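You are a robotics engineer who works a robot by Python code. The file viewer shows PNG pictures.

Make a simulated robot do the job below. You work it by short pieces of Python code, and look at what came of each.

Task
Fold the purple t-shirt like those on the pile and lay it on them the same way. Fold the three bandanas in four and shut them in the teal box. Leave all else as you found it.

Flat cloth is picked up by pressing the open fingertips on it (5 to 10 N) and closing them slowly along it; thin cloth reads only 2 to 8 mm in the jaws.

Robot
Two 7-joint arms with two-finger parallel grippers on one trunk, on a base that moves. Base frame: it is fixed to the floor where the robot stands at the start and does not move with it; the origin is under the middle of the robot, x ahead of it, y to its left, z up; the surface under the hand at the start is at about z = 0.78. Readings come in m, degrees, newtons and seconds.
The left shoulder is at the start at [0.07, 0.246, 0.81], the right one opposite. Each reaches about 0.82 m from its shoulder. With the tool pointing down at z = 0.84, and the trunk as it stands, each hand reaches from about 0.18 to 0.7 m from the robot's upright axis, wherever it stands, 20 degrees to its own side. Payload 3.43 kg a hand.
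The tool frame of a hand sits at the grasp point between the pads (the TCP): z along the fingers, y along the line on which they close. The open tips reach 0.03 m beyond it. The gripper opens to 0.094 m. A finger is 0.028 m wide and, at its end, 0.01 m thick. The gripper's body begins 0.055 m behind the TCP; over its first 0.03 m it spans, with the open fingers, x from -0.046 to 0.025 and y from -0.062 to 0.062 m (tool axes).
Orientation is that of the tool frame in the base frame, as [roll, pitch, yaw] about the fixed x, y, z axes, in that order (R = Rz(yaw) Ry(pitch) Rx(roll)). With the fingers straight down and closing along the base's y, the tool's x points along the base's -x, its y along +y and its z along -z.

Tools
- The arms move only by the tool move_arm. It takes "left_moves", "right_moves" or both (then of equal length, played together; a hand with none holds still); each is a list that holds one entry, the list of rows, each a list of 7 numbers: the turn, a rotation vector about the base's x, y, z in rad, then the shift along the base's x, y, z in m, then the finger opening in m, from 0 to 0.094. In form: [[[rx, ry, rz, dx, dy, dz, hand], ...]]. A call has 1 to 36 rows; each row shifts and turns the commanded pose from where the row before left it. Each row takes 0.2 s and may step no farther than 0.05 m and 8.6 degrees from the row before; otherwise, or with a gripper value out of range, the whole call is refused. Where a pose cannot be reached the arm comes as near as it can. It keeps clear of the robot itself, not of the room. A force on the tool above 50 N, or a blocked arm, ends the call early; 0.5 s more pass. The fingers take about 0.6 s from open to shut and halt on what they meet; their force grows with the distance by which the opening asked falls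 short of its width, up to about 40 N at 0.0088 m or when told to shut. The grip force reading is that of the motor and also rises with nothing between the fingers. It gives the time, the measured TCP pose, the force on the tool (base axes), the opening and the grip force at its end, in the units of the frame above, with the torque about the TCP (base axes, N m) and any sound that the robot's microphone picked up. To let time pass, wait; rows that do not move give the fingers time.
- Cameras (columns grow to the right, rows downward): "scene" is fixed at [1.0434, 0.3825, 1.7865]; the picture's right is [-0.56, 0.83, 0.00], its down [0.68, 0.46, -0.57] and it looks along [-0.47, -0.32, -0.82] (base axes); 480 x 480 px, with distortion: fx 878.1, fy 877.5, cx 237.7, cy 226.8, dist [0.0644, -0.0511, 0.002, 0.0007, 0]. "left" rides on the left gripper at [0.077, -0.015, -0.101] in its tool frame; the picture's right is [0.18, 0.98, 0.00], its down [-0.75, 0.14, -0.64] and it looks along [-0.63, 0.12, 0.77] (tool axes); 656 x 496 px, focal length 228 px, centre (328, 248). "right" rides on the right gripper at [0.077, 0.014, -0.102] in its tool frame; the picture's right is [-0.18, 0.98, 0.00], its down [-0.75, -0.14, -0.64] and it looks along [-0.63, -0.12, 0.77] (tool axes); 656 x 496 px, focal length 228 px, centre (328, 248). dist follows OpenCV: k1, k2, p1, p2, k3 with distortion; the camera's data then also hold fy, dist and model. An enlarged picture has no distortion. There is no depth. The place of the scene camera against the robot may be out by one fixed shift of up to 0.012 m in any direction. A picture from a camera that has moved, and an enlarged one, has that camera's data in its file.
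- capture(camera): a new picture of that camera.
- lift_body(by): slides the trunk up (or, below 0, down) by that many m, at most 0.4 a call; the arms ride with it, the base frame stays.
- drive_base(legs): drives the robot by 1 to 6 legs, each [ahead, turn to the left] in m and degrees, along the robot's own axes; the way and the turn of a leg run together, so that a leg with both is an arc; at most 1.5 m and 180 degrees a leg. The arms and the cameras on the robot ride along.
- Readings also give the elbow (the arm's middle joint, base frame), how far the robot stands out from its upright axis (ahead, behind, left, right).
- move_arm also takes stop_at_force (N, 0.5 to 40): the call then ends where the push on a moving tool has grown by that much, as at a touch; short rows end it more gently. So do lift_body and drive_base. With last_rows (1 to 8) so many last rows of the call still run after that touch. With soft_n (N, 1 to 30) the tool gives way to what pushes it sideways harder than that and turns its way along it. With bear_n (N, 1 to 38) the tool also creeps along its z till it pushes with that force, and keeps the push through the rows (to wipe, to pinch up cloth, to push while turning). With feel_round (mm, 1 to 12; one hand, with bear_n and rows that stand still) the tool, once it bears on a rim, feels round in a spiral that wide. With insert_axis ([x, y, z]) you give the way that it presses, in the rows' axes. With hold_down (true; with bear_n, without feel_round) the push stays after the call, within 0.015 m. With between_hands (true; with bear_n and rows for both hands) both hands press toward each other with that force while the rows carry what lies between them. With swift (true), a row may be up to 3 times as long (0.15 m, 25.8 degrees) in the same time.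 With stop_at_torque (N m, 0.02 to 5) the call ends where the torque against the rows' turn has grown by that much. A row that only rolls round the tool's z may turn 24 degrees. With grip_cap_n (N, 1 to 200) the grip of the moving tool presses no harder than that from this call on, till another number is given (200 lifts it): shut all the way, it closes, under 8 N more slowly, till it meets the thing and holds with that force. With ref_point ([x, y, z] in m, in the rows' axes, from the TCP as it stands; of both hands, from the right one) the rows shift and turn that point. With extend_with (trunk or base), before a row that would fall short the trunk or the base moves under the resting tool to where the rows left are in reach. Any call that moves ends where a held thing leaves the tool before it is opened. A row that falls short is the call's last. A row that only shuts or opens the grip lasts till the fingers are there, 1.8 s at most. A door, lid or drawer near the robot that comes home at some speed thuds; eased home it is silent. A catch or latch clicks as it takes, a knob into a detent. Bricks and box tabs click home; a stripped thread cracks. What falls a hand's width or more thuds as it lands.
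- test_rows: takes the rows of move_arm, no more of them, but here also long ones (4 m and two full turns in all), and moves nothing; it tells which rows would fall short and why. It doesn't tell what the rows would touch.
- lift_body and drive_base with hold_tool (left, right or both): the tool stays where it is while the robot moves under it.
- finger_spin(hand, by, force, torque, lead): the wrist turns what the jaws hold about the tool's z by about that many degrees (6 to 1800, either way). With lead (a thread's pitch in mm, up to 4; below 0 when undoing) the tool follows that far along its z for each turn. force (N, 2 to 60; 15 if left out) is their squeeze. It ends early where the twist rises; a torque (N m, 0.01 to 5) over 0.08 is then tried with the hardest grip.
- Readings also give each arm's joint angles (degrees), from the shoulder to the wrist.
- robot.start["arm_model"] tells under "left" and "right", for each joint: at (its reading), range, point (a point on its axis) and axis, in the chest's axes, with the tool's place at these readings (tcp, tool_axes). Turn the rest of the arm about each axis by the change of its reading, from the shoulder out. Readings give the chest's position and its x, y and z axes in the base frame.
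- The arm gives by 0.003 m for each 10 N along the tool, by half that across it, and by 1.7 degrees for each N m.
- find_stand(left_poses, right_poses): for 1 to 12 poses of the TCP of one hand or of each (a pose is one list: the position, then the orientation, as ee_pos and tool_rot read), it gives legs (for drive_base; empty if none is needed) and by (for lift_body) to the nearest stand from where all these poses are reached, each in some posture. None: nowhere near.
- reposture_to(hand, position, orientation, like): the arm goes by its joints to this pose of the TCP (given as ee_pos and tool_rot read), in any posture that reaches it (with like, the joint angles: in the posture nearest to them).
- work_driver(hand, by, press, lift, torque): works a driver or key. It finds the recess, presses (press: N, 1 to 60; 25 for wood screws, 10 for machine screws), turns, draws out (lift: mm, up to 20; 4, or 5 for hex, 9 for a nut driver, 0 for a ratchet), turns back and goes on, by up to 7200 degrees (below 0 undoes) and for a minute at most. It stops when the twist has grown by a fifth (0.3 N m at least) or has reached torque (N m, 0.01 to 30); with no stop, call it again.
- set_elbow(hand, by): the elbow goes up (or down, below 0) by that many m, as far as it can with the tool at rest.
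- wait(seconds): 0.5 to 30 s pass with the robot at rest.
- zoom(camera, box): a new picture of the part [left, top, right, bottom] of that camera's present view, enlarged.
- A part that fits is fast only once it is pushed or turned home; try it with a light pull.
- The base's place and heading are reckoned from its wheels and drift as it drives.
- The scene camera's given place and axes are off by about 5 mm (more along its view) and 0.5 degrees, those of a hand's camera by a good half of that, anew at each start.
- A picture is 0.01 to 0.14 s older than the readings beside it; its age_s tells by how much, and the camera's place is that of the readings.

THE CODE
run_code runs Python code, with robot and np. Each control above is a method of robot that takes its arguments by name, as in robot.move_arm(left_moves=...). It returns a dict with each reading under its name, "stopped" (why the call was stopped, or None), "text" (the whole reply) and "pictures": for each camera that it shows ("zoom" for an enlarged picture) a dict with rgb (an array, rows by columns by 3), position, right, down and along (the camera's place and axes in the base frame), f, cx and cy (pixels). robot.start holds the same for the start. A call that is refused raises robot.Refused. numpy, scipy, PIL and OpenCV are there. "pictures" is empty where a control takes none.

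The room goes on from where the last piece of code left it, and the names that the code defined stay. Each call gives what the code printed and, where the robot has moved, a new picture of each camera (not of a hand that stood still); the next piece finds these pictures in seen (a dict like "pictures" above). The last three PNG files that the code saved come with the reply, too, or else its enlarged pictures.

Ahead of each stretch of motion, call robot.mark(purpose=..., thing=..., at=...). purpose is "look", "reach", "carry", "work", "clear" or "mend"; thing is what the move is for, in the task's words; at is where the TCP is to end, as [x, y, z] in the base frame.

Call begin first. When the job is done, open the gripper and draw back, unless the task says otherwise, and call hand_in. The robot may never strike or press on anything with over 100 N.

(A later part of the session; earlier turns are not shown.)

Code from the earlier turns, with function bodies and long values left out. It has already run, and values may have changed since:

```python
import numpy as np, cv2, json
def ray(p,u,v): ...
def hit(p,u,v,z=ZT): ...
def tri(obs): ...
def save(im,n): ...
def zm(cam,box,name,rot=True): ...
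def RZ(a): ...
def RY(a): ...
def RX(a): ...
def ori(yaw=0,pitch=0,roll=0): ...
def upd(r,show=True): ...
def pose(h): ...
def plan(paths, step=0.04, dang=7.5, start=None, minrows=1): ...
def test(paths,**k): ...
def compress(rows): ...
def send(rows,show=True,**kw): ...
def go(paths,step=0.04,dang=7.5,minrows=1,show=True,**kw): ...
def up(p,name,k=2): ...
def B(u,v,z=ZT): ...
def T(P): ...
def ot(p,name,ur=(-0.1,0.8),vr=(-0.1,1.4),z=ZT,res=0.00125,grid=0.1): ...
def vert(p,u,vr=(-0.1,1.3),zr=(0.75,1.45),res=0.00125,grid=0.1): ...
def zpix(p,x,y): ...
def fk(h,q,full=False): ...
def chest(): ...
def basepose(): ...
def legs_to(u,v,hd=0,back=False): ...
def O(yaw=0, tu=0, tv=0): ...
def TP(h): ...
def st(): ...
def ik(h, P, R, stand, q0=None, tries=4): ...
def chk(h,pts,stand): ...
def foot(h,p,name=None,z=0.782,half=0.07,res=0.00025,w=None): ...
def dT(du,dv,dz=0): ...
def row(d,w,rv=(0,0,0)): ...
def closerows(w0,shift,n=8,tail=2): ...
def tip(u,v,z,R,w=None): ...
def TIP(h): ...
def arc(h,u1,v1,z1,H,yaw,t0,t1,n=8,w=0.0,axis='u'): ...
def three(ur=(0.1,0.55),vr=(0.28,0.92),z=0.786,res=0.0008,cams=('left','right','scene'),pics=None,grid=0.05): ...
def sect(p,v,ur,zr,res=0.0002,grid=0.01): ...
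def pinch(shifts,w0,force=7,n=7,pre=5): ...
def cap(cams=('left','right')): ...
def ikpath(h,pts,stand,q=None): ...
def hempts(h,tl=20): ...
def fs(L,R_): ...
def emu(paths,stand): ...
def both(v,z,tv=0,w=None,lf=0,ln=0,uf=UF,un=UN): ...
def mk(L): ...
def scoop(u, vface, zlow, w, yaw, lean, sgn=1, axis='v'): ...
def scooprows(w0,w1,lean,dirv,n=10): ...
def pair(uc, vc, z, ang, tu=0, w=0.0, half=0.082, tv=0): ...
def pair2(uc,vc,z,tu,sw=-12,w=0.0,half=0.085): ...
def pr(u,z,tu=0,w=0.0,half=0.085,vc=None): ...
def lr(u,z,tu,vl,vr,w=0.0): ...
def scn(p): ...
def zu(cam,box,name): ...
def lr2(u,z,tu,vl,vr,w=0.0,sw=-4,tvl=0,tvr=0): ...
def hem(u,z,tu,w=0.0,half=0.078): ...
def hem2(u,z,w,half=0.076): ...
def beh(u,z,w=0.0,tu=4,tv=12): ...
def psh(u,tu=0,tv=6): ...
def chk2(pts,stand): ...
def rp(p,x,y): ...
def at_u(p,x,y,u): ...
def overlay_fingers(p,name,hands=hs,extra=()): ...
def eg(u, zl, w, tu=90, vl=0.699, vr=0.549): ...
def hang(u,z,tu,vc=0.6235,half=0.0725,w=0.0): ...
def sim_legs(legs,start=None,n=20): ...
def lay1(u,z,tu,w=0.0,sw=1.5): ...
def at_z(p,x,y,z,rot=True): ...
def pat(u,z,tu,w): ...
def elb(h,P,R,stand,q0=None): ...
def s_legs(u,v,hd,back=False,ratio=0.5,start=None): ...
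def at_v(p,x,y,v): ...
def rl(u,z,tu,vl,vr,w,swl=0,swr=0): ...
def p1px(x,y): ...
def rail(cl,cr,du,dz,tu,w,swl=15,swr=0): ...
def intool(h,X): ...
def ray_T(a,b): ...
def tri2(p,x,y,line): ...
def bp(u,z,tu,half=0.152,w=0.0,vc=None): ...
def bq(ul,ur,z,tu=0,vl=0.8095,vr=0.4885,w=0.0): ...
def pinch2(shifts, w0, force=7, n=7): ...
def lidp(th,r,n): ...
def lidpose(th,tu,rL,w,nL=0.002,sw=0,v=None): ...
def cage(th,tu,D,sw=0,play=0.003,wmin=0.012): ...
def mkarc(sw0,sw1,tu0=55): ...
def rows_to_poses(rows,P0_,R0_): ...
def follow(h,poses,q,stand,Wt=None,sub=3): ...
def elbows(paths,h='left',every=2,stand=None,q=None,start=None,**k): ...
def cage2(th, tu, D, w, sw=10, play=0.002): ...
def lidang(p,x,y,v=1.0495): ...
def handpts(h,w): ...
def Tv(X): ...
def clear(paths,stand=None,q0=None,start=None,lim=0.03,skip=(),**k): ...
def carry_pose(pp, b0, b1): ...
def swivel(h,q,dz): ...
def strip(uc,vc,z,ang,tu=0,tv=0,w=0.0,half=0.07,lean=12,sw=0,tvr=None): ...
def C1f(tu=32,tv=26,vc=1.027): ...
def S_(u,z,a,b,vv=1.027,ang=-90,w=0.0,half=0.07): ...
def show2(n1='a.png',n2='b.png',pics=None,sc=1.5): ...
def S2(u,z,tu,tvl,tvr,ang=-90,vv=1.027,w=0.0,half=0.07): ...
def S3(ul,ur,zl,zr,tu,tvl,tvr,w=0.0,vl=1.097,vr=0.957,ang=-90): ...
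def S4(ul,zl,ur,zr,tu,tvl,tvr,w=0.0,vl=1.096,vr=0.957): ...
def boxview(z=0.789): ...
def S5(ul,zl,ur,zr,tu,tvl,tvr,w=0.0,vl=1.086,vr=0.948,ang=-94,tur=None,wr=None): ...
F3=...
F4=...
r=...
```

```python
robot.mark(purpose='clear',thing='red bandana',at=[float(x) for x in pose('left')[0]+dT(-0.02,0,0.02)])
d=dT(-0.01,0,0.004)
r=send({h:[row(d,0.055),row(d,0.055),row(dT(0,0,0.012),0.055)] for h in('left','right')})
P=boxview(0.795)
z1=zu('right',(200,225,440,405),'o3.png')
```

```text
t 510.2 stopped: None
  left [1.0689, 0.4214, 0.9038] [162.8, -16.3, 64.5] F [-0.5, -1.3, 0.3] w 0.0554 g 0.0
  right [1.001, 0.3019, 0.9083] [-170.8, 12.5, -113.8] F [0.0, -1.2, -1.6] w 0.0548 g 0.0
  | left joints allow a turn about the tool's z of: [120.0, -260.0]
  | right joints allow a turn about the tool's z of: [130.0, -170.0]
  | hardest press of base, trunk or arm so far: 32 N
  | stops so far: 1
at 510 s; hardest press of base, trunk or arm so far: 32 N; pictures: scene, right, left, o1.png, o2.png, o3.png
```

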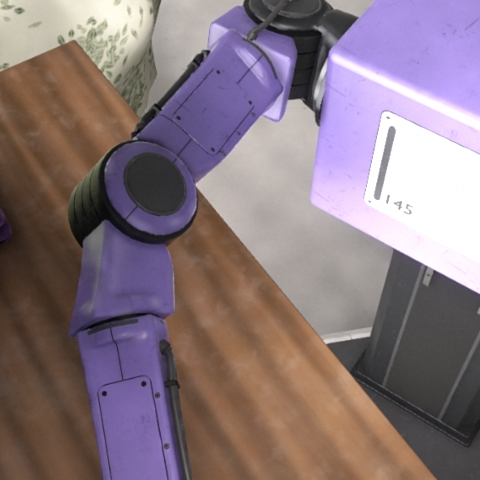

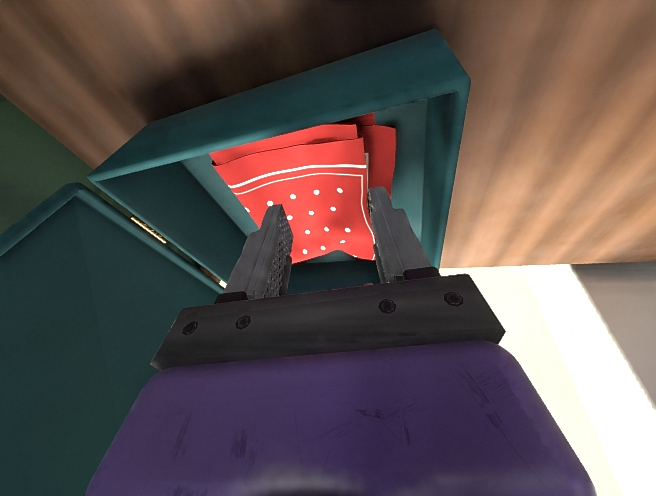

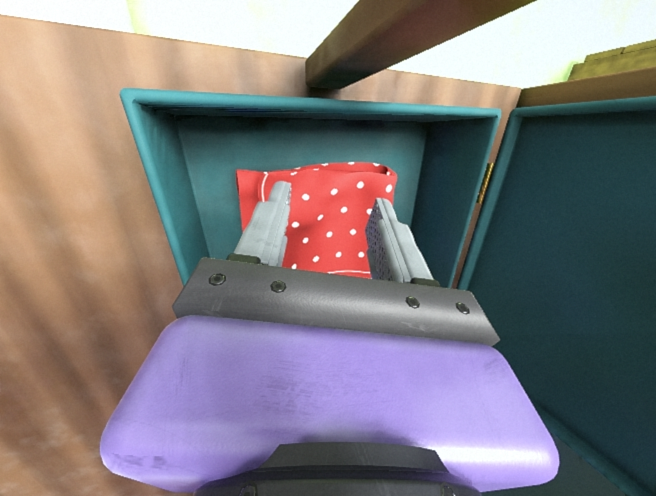

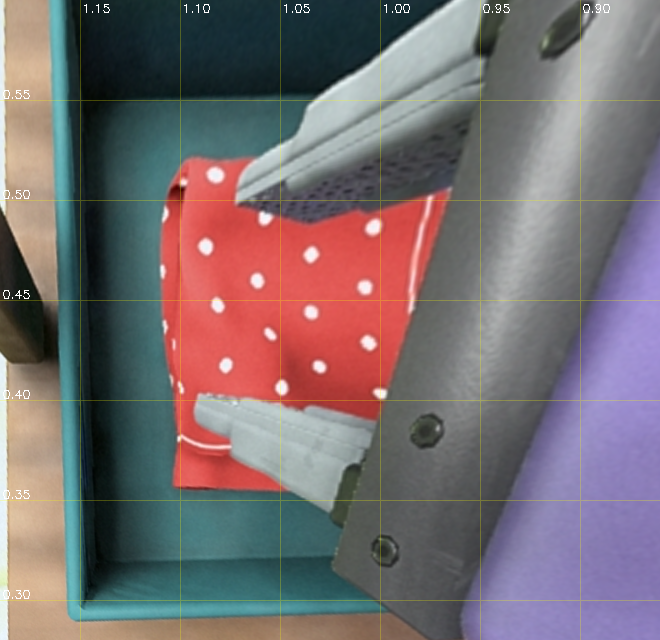

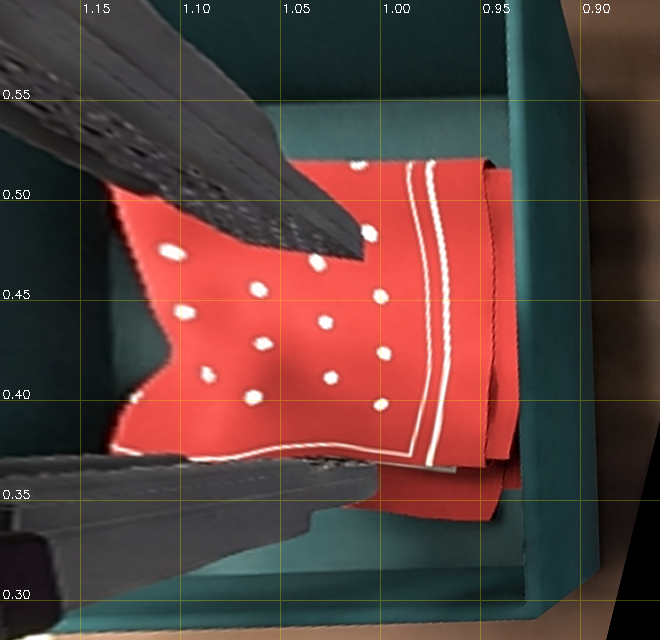

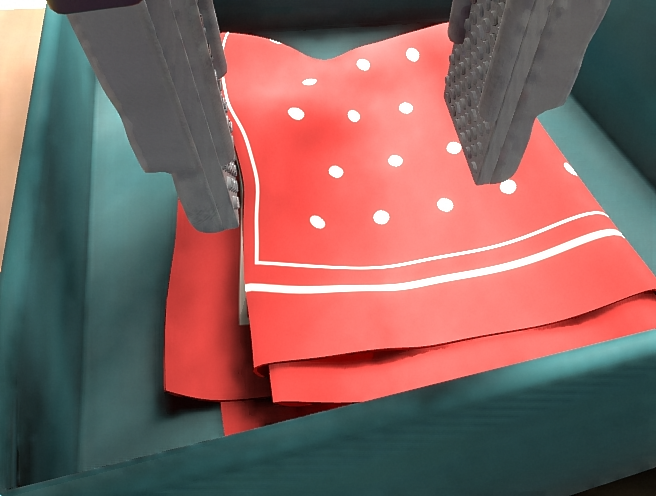

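```python
z1=zu('right',(240,315,350,398),'a.png'); z2=zu('left',(350,262,460,345),'b.png'); z3=zu('right',(240,215,350,298),'c.png')
```

```text
at 510 s; hardest press of base, trunk or arm so far: 32 N; pictures: a.png, b.png, c.png
```

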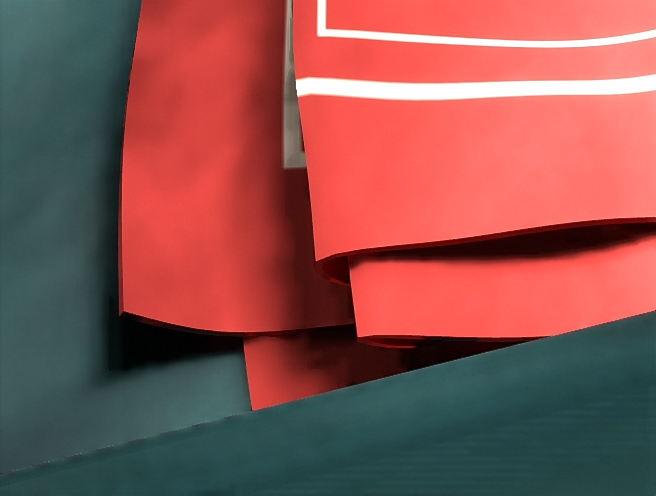

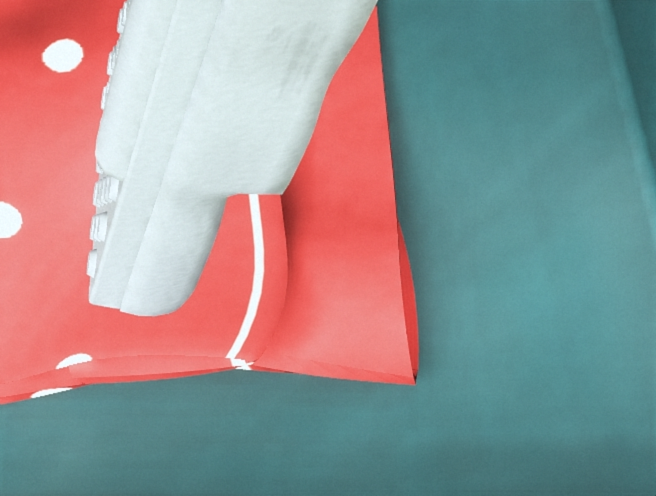

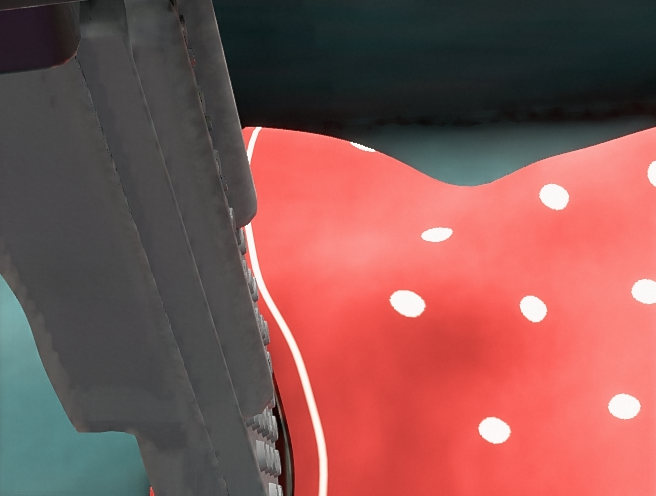

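```python
def S6(fl,zl,fr,zr,tu,tvl,tvr,w,vl=1.085,vr=0.952,ang=-91,tur=None):
    # placed by the inner tip edge of the front (robot-side) finger
    a=S5(0,0,0,0,tu,tvl,tvr,w,vl,vr,ang,tur); out=[]
    for (p,R,_),u,v,z in zip(a,(fl,fr),(vl,vr),(zl,zr)):
        y=R.apply([0,1,0]); y=y if y@dT(1,0,0)>0 else -y
        out.append((B(u,v,z)+y*w/2-R.apply([0,0,0.03]),R,w))
    return tuple(out)
H1=[S6(0.362,0.83,0.356,0.83,10,11,-4,0.05,tur=5),S6(0.364,0.795,0.359,0.794,10,10,-5,0.05,tur=5)]
H2=[S6(0.378,0.796,0.373,0.795,10,10,-5,0.05,tur=5),S6(0.387,0.806,0.382,0.805,11,10,-5,0.05,tur=6)]
H3=[S6(0.397,0.818,0.392,0.817,13,11,-4,0.05,tur=8)]
clear(mk(H1+H2+H3),lim=0.04,step=0.008)
r=test(mk(H1+H2+H3),step=0.012)
```

```text
left 16 rows {'postL': (0.033, 'cam', 15), 'boxF': (0.007, 'body', 9)} joint margin [ 66  25  92  30 106  91 107]
  right 16 rows {'boxF': (0.013, 'body', 9), 'boxR': (0.013, 'body', 10)} joint margin [ 69   5  85  11 116  82 157]
every row is in reach
at 510 s; hardest press of base, trunk or arm so far: 32 N; pictures: scene
```

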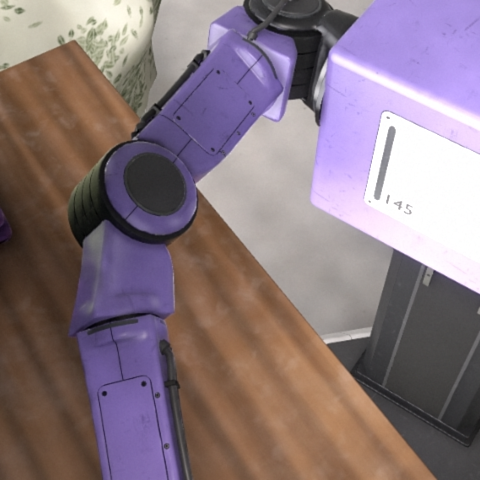

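```python
H1=[S6(0.362,0.83,0.356,0.83,9,11,-4,0.057,tur=6),S6(0.364,0.795,0.359,0.794,8,10,-5,0.057,tur=6)]
H2=[S6(0.378,0.796,0.373,0.795,8,10,-5,0.043,tur=6),S6(0.387,0.806,0.382,0.805,9,10,-5,0.034,tur=6)]
H3=[S6(0.397,0.818,0.392,0.817,11,11,-4,0.026,tur=7)]
clear(mk(H1+H2+H3),lim=0.02,step=0.008)
r=test(mk(H1+H2+H3),step=0.012)
if 'every row' in r['text']:
    robot.mark(purpose='mend',thing='red bandana',at=[float(x) for x in H3[-1][0][0]])
    r=go(mk(H1),step=0.02,dang=5,show=False)
    r=go(mk(H2),step=0.004,dang=5)
    z1=zu('right',(230,215,470,395),'a.png'); z2=zu('left',(215,205,455,385),'b.png')
```

```text
left 15 rows {'boxF': (0.013, 'body', 9)} joint margin [ 67  25  93  29 106  88 108]
  right 15 rows {'boxF': (0.012, 'finger', 9), 'boxR': (0.013, 'body', 10)} joint margin [ 69  10  86  23 116  86 162]
every row is in reach
t 513.6 stopped: None
  left [1.0674, 0.4228, 0.8379] [171.6, -10.2, 67.4] F [-0.7, -0.7, 0.0] w 0.0346 g 0.1
  right [1.0148, 0.3022, 0.8359] [-173.4, 7.1, -111.2] F [-0.6, -0.3, -1.1] w 0.0338 g 0.2
  | left joints allow a turn about the tool's z of: [110.0, -240.0]
  | right joints allow a turn about the tool's z of: [190.0, -160.0]
  | hardest press of base, trunk or arm so far: 32 N
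  | stops so far: 1
at 514 s; hardest press of base, trunk or arm so far: 32 N; pictures: scene, right, left, a.png, b.png
```

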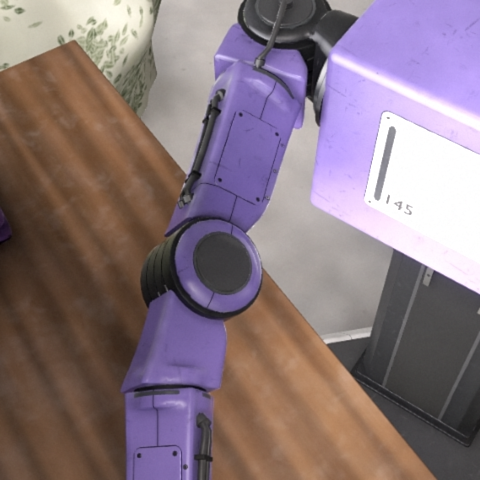

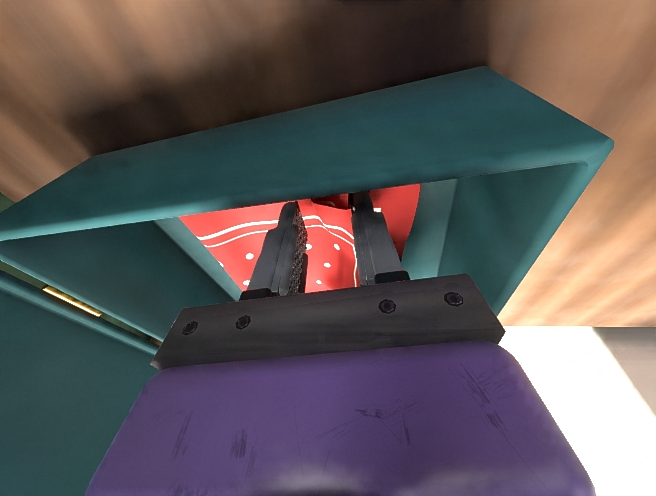

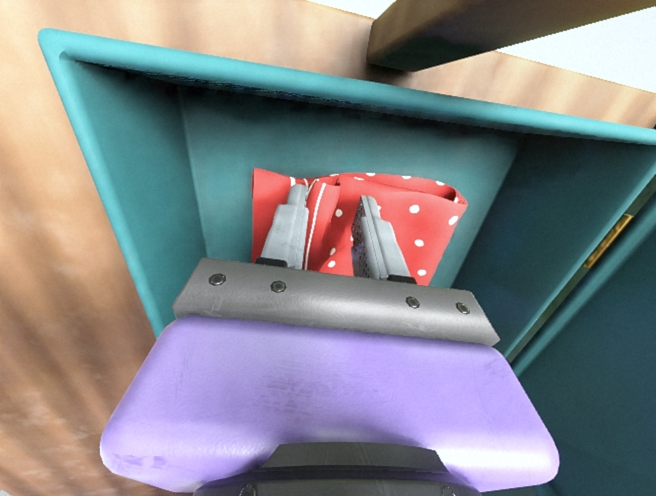

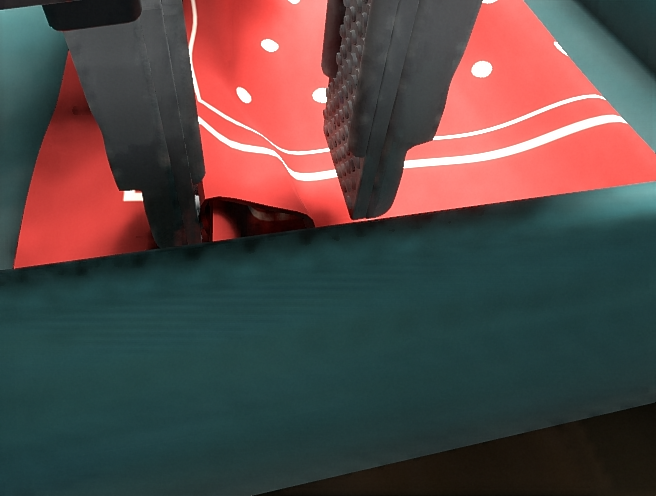

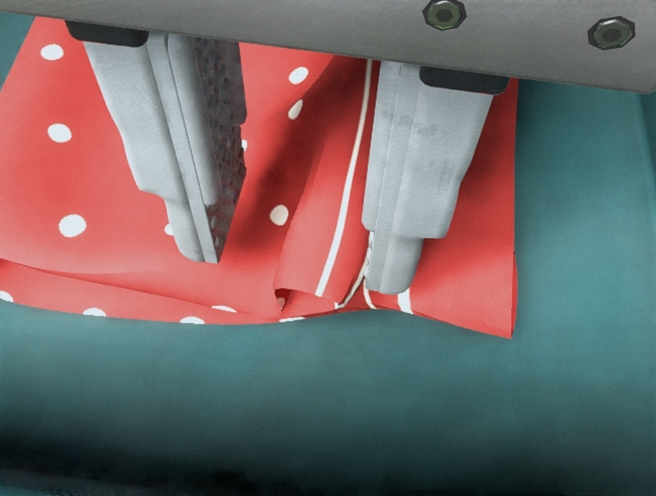

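```python
z1=zu('right',(280,250,370,318),'a.png'); z2=zu('left',(290,270,380,338),'b.png')
```

```text
at 514 s; hardest press of base, trunk or arm so far: 32 N; pictures: a.png, b.png
```

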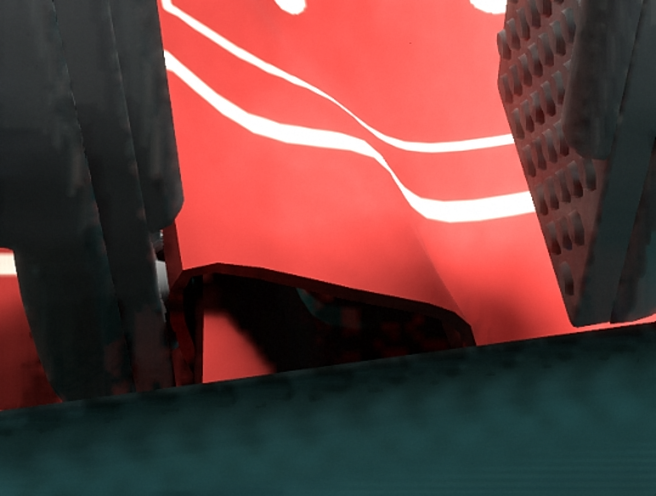

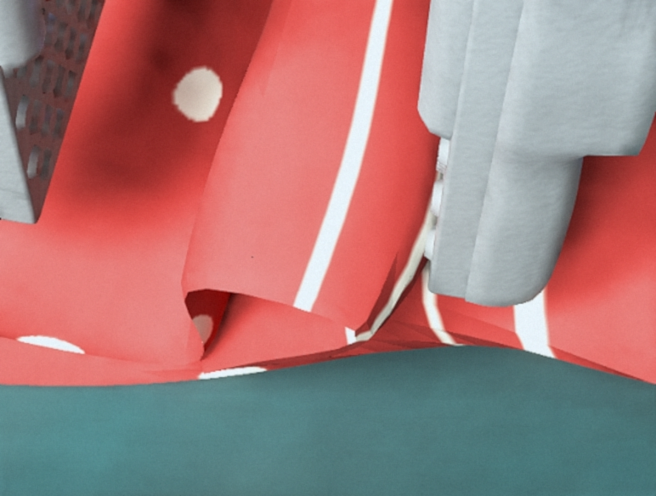

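```python
G1=[S6(0.393,0.809,0.388,0.806,9,10,-5,0.016,tur=6),S6(0.397,0.814,0.392,0.811,9,10,-5,0.0,tur=6)]
r=go(mk(G1),minrows=7,show=False)
r=send({'left':[row([0,0,0],0)]*2,'right':[row([0,0,0],0)]*2},show=False)
G2=[S6(0.399,0.835,0.392,0.835,9,11,-4,0.0,tur=6)]
r=go(mk(G2),step=0.012)
z1=zu('right',(260,235,400,341),'a.png'); z2=zu('left',(265,245,405,351),'b.png')
```

```text
t 517.2 stopped: None
  left [1.0629, 0.4248, 0.8639] [171.3, -11.0, 67.4] F [-0.2, -0.8, -0.1] w 0.0119 g 35.4
  right [1.0087, 0.3043, 0.8642] [-174.0, 8.1, -111.1] F [-1.3, -0.3, -1.4] w 0.0081 g 16.0
  | left joints allow a turn about the tool's z of: [110.0, -250.0]
  | right joints allow a turn about the tool's z of: [150.0, -170.0]
  | hardest press of base, trunk or arm so far: 32 N
  | stops so far: 1
at 518 s; hardest press of base, trunk or arm so far: 32 N; pictures: scene, right, left, a.png, b.png
```

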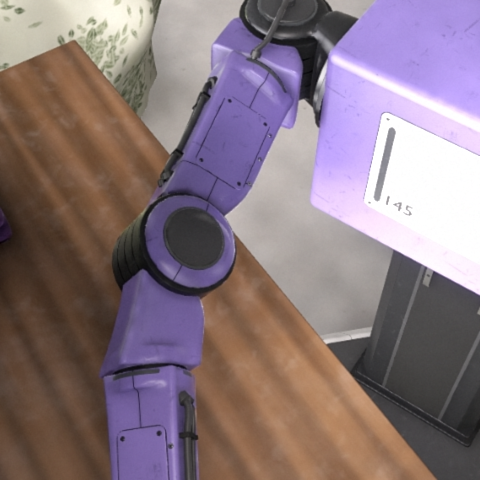

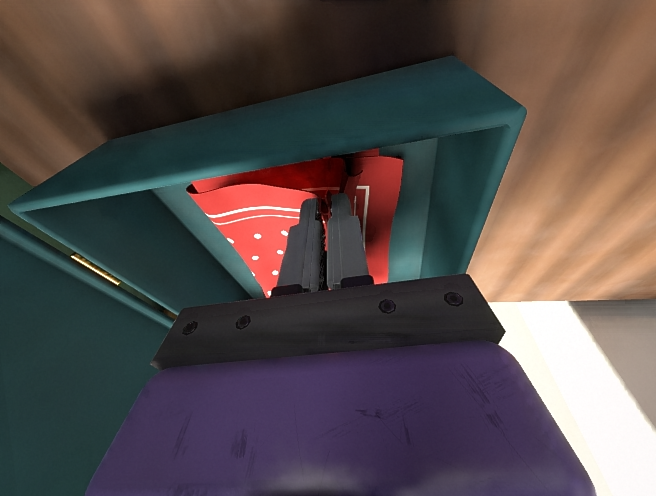

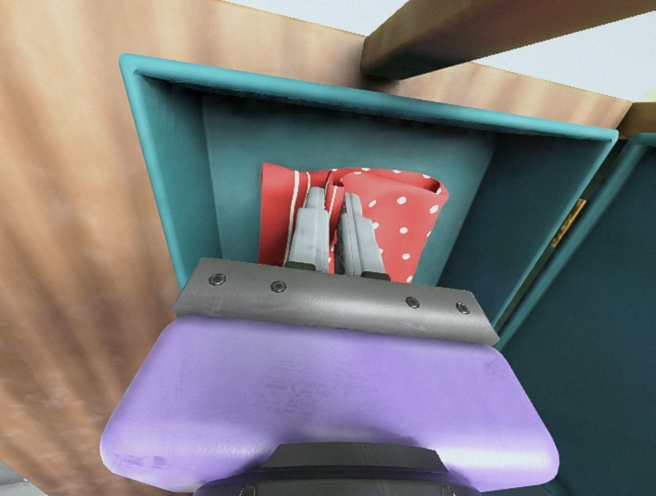

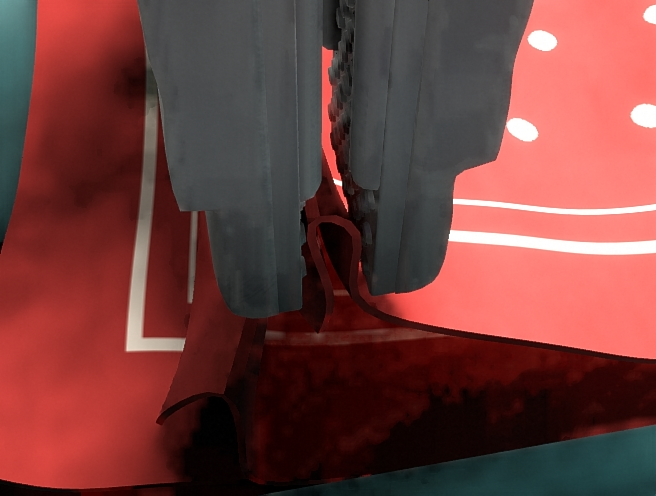

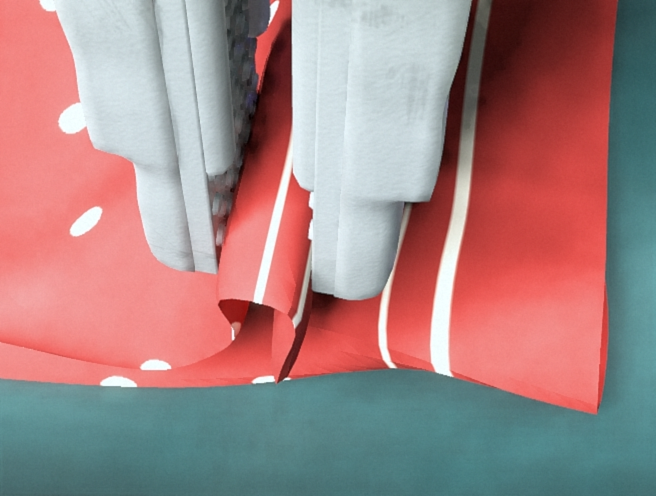

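```python
z1=zu('right',(270,285,370,361),'a.png')
im=z1['rgb'][::-1,::-1].astype(float)/255
save((np.clip(im**0.45,0,1)*255).astype(np.uint8),'a.png')
z3=zu('right',(240,255,480,400),'b.png')
im=z3['rgb'][::-1,::-1].astype(float)/255
save((np.clip(im**0.5,0,1)*255).astype(np.uint8),'b.png')
print(TIP('left'),TIP('right'))
```

```text
[0.3994 1.085  0.8348] [0.392  0.9517 0.8347]
at 518 s; hardest press of base, trunk or arm so far: 32 N; pictures: a.png, b.png
```

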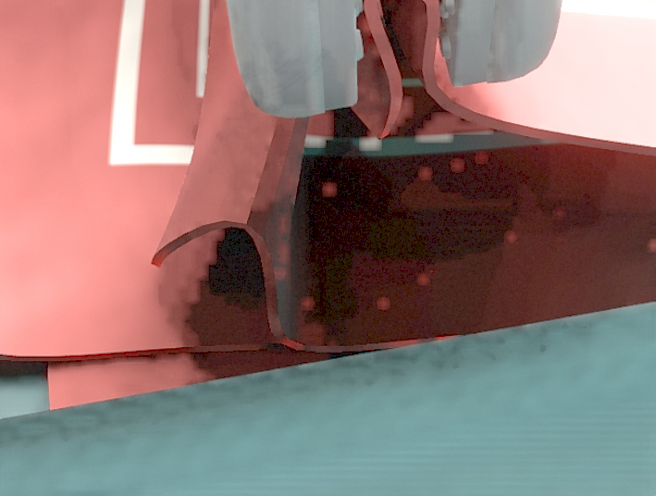

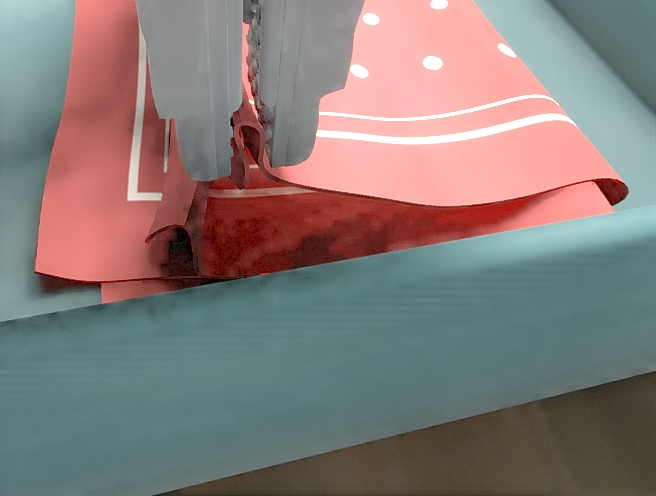

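```python
D1=[S5(0.386,0.818,0.376,0.816,7,10,-5,vl=1.085,vr=0.952,ang=-91,tur=5),S5(0.384,0.806,0.375,0.805,7,10,-5,vl=1.085,vr=0.952,ang=-91,tur=5),S5(0.398,0.798,0.388,0.798,8,10,-5,vl=1.085,vr=0.952,ang=-91,tur=6)]
D2=[S5(0.388,0.7985,0.378,0.7985,7,10,-5,0.036,vl=1.085,vr=0.952,ang=-91,tur=5)]
D3=[S5(0.39,0.84,0.38,0.84,9,11,-4,0.04,vl=1.085,vr=0.952,ang=-91,tur=6)]
clear(mk(D1+D2+D3),lim=0.02,step=0.008)
r=test(mk(D1+D2+D3),step=0.012)
if 'every row' in r['text']:
    r=go(mk(D1),step=0.006,show=True)
    z1=zu('right',(260,235,400,341),'a.png'); z2=zu('left',(265,245,405,351),'b.png')
```

```text
left 13 rows {'boxF': (0.011, 'body', 7)} joint margin [ 71  26  97  32 117  88 108]
  right 13 rows {'boxF': (0.011, 'body', 7), 'boxR': (0.014, 'body', 6)} joint margin [ 75  13  86  31 118  87 166]
every row is in reach
t 520.3 stopped: None
  left [1.0612, 0.4249, 0.829] [172.2, -10.2, 67.2] F [-1.4, -1.0, 3.2] w 0.0119 g 35.2
  right [1.0041, 0.3064, 0.8286] [-173.9, 6.8, -111.5] F [-0.9, -0.2, -0.1] w 0.0081 g 15.7
  | left joints allow a turn about the tool's z of: [110.0, -250.0]
  | right joints allow a turn about the tool's z of: [150.0, -170.0]
  | hardest press of base, trunk or arm so far: 32 N
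  | stops so far: 1
at 520 s; hardest press of base, trunk or arm so far: 32 N; pictures: scene, right, left, a.png, b.png
```

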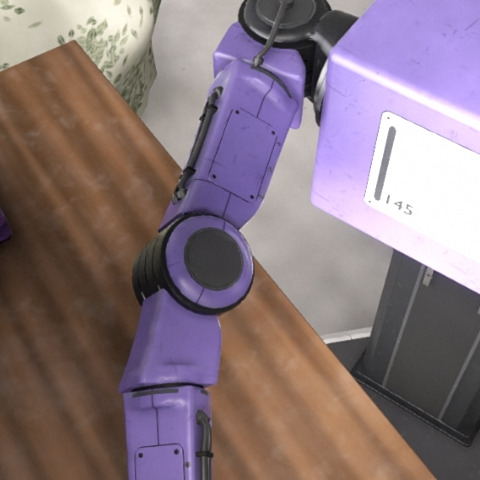

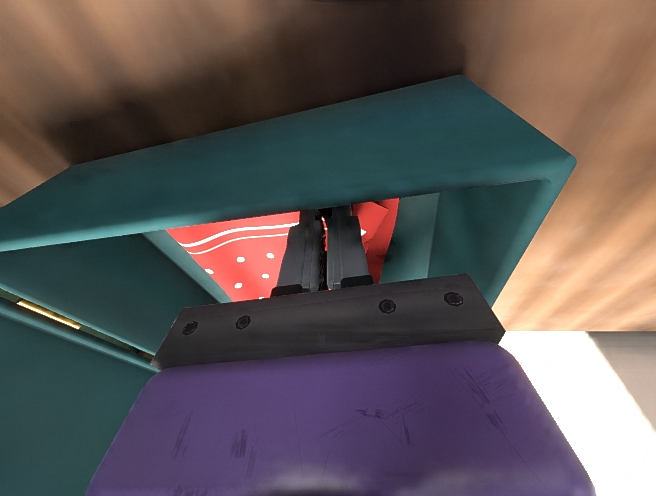

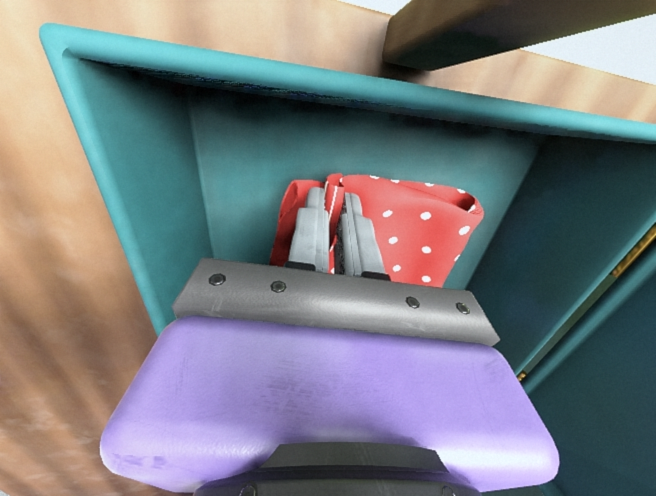

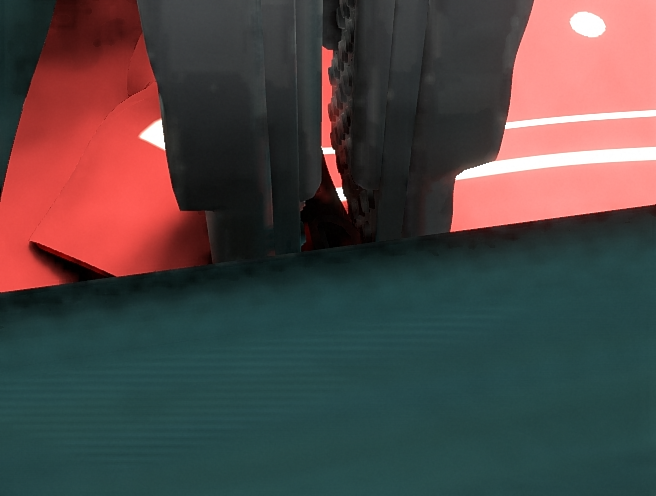

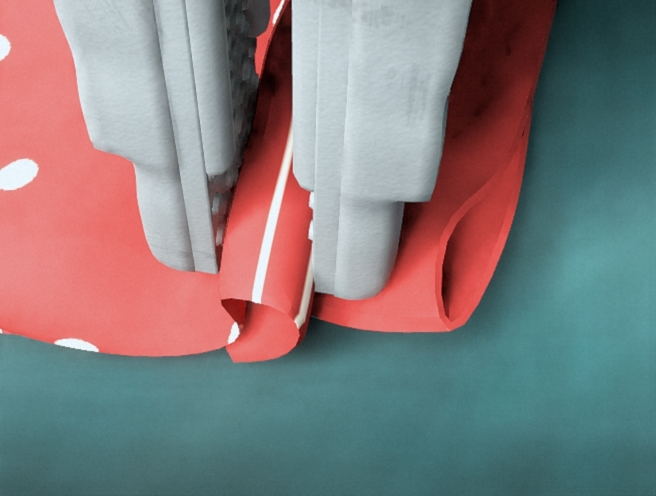

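```python
r=go(mk(D2),minrows=6,show=False)
r=go(mk(D3),step=0.015)
z1=zu('right',(230,225,450,391),'a.png'); z2=zu('left',(245,225,445,376),'b.png')
```

```text
t 523.2 stopped: None
  left [1.0538, 0.4284, 0.8684] [171.3, -11.3, 67.2] F [-0.5, -0.8, -0.3] w 0.0392 g 0.1
  right [0.9977, 0.3089, 0.8696] [-174.2, 8.0, -111.5] F [-1.3, -0.9, -0.7] w 0.0402 g 0.1
  | left joints allow a turn about the tool's z of: [120.0, -250.0]
  | right joints allow a turn about the tool's z of: [150.0, -170.0]
  | hardest press of base, trunk or arm so far: 32 N
  | stops so far: 1
at 523 s; hardest press of base, trunk or arm so far: 32 N; pictures: scene, right, left, a.png, b.png
```

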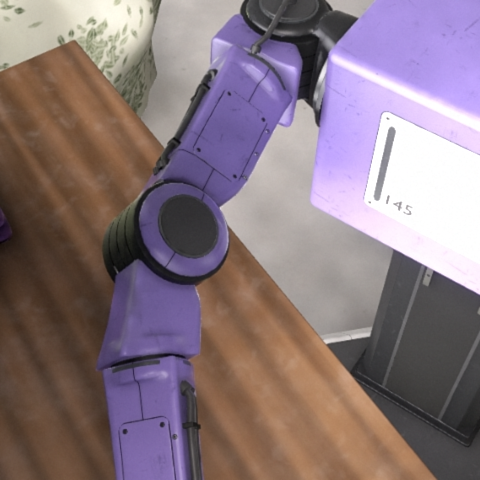

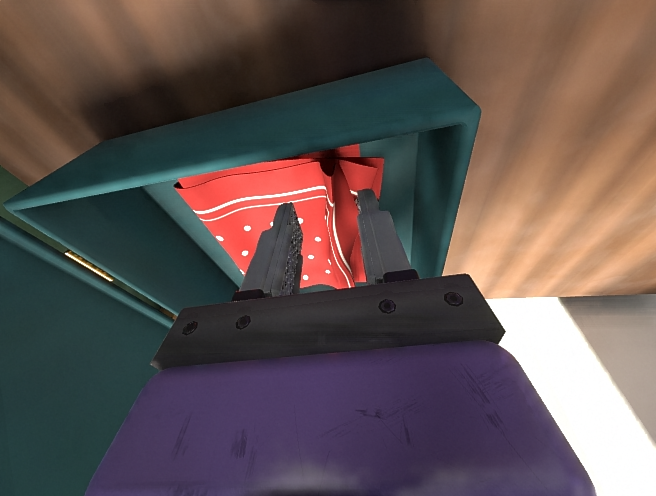

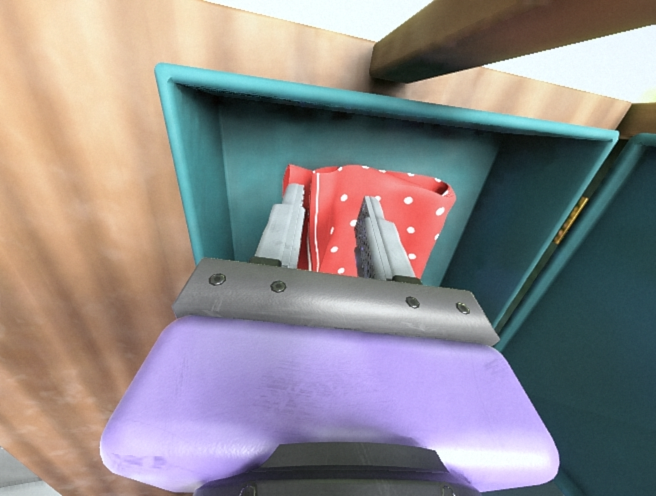

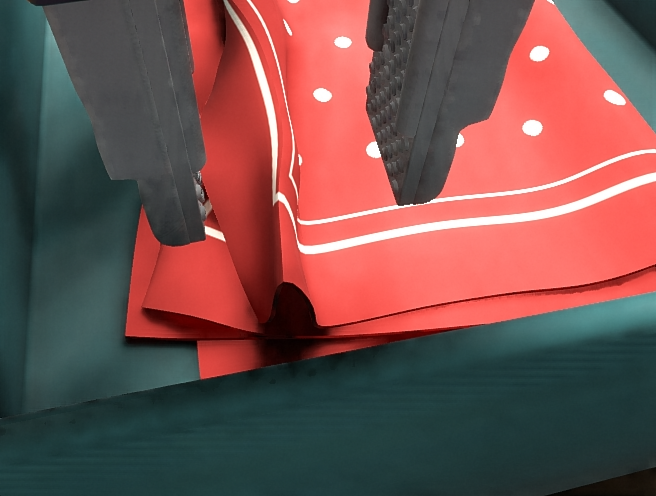

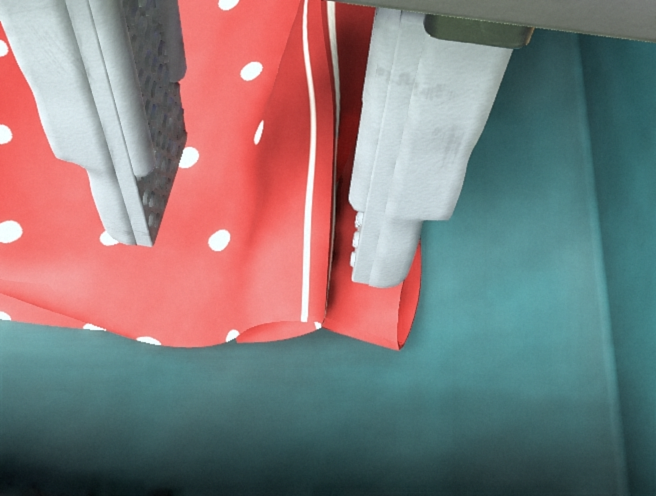

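```python
P=cap()
three((0.31,0.46),(0.90,1.13),0.80,0.00033,('left','right'),P,0.02)
z3=zu('right',(270,195,360,263),'c.png')
im=z3['rgb'][::-1,::-1].astype(float)/255
save((np.clip(im**0.7,0,1)*255).astype(np.uint8),'c.png')
```

```text
at 523 s; hardest press of base, trunk or arm so far: 32 N; pictures: o1.png, o2.png, c.png
```

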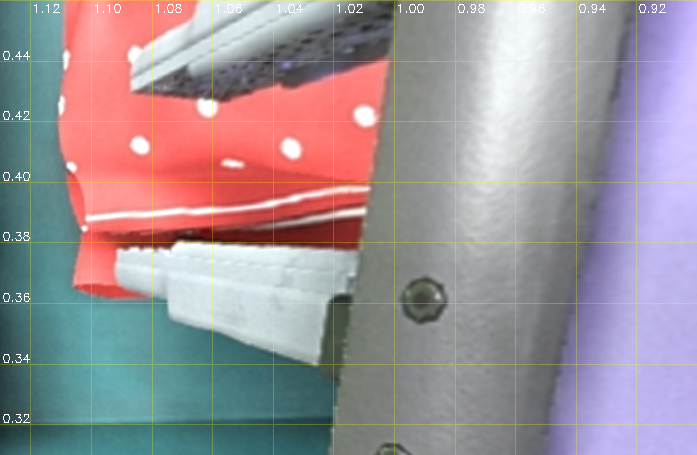

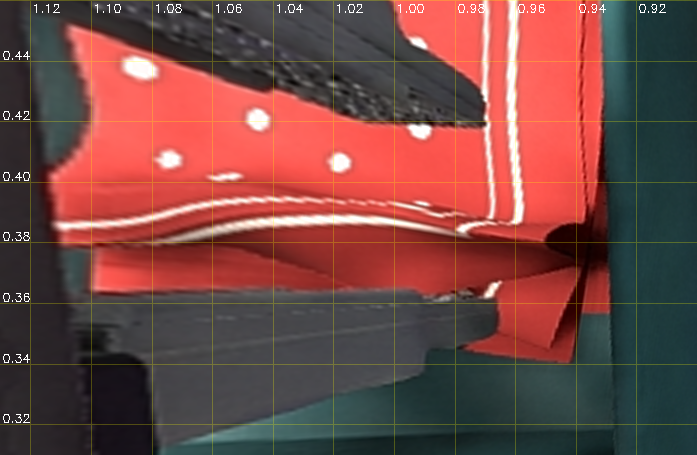

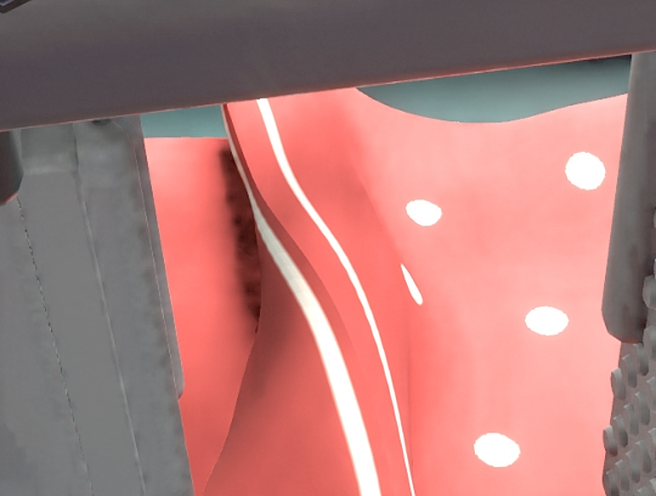

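```python
def S7(L,Rr,tu=8,tur=6,tvl=10,tvr=-5,ang=-91):
    # L, Rr: (u of the front finger's inner edge, v, z, opening)
    a=S5(0,0,0,0,tu,tvl,tvr,0,1,1,ang,tur); out=[]
    for (p,R,_),(u,v,z,w) in zip(a,(L,Rr)):
        y=R.apply([0,1,0]); y=y if y@dT(1,0,0)>0 else -y
        out.append((B(u,v,z)+y*w/2-R.apply([0,0,0.03]),R,w))
    return tuple(out)
K=[S7((0.373,1.092,0.812,0.045),(0.387,0.96,0.822,0.02)),S7((0.375,1.092,0.797,0.045),(0.385,0.96,0.808,0.02)),
   S7((0.389,1.092,0.799,0.033),(0.379,0.96,0.799,0.02)),S7((0.398,1.092,0.808,0.03),(0.376,0.96,0.7955,0.02)),S7((0.407,1.092,0.813,0.035),(0.376,0.96,0.7955,0.02),tu=11)]
clear(mk(K),lim=0.02,step=0.008)
r=test(mk(K),step=0.012)
if 'every row' in r['text']:
    r=go(mk(K[:2]),step=0.015,show=False)
    r=go(mk(K[2:]),step=0.005,show=True)
    z1=zu('right',(260,185,400,291),'a.png'); z2=zu('left',(265,245,405,351),'b.png')
```

```text
left 10 rows {'boxF': (0.018, 'body', 4)} joint margin [ 73  18  92  11 116  83 100]
  right 10 rows {'boxF': (0.013, 'body', 8)} joint margin [ 77   7  87  18 121  83 161]
left hand would fall short: row 6 (row 6: the arm is stretched; short by 0.009 m and 0.0 degrees; the last pose is in reach with the trunk moved by -0.05 m; with extend_with the robot looks for a place from which the rows are in reach)
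at 523 s; hardest press of base, trunk or arm so far: 32 N; pictures: scene
```

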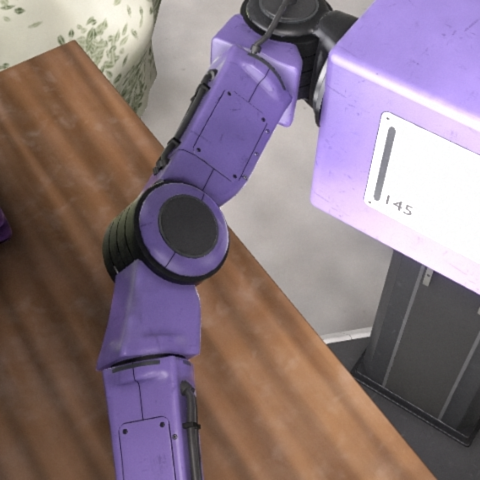

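```python
K=[S7((0.373,1.092,0.812,0.045),(0.387,0.96,0.822,0.02),tu=9),S7((0.375,1.092,0.797,0.045),(0.385,0.96,0.808,0.02),tu=10),
   S7((0.389,1.092,0.799,0.033),(0.379,0.96,0.799,0.02),tu=11),S7((0.398,1.092,0.808,0.03),(0.376,0.96,0.7955,0.02),tu=13),S7((0.407,1.092,0.813,0.035),(0.376,0.96,0.7955,0.02),tu=16)]
clear(mk(K),lim=0.02,step=0.008)
r=test(mk(K),step=0.012)
if 'every row' in r['text']:
    r=go(mk(K[:2]),step=0.015,show=False)
    r=go(mk(K[2:]),step=0.005,show=True)
    z1=zu('right',(260,185,400,291),'a.png'); z2=zu('left',(265,245,405,351),'b.png')
```

```text
left 10 rows {'boxF': (0.015, 'body', 4)} joint margin [ 73  27  95  33 113  89 106]
  right 10 rows {'boxF': (0.013, 'body', 8)} joint margin [ 77   7  87  18 121  83 161]
every row is in reach
t 526.6 stopped: None
  left [1.0844, 0.4232, 0.8457] [164.4, -10.0, 67.3] F [-0.3, -0.8, 0.5] w 0.0351 g 0.0
  right [1.0067, 0.3147, 0.8264] [-173.8, 7.1, -111.5] F [0.5, -0.6, 0.2] w 0.0197 g 0.1
  | left joints allow a turn about the tool's z of: [110.0, -250.0]
  | right joints allow a turn about the tool's z of: [180.0, -160.0]
  | hardest press of base, trunk or arm so far: 32 N
  | stops so far: 1
at 527 s; hardest press of base, trunk or arm so far: 32 N; pictures: scene, right, left, a.png, b.png
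```

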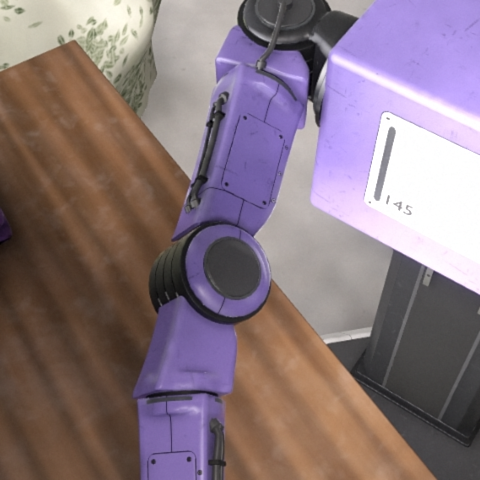

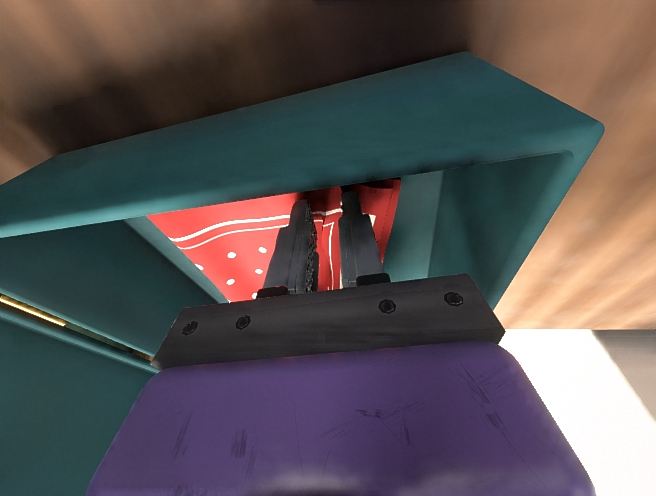

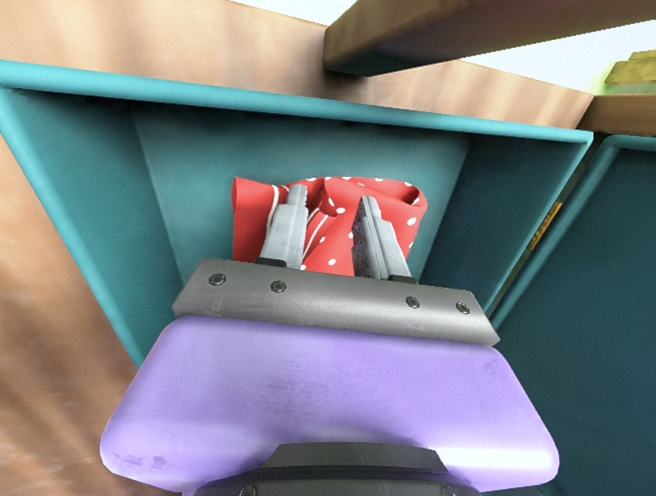

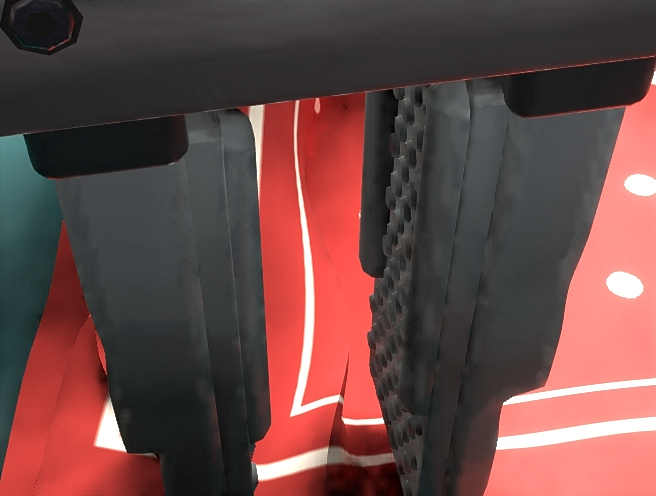

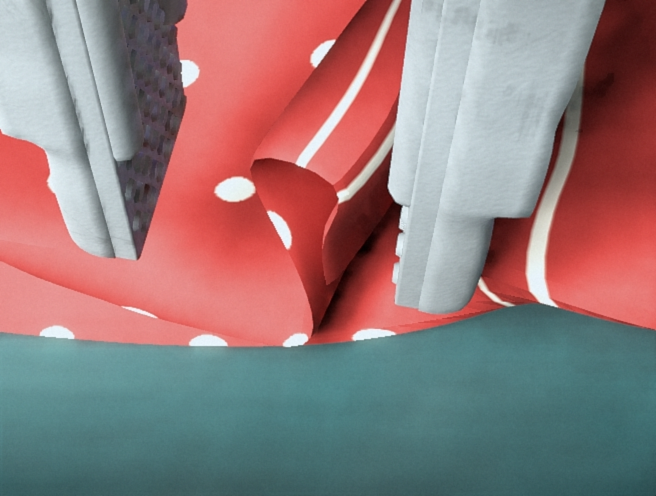

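```python
K=[S7((0.419,1.09,0.813,0.04),(0.376,0.96,0.7955,0.02),tu=20),S7((0.429,1.09,0.807,0.042),(0.376,0.96,0.7955,0.02),tu=23,tvl=12),S7((0.436,1.09,0.801,0.042),(0.376,0.96,0.7955,0.02),tu=24,tvl=12)]
KL={'left':[k[0] for k in K]}
clear(KL,lim=0.02,step=0.008)
r=test(KL,step=0.012)
if 'every row' in r['text']:
    r=go(KL,step=0.005,show=True)
    z2=zu('left',(265,245,425,366),'b.png')
```

```text
left 4 rows {} joint margin [ 77  25  96  31 108 102 104]
every row is in reach
t 528.5 stopped: None
  left [1.1083, 0.4096, 0.8364] [156.0, -12.3, 67.6] F [-1.3, -1.4, 1.4] w 0.0421 g 0.1
  right [1.0066, 0.3148, 0.8264] [-173.8, 7.1, -111.5] F [0.0, -0.5, -0.2] w 0.0197 g 0.1
  | left joints allow a turn about the tool's z of: [100.0, -250.0]
  | hardest press of base, trunk or arm so far: 32 N
  | stops so far: 1
at 529 s; hardest press of base, trunk or arm so far: 32 N; pictures: scene, left, b.png
```

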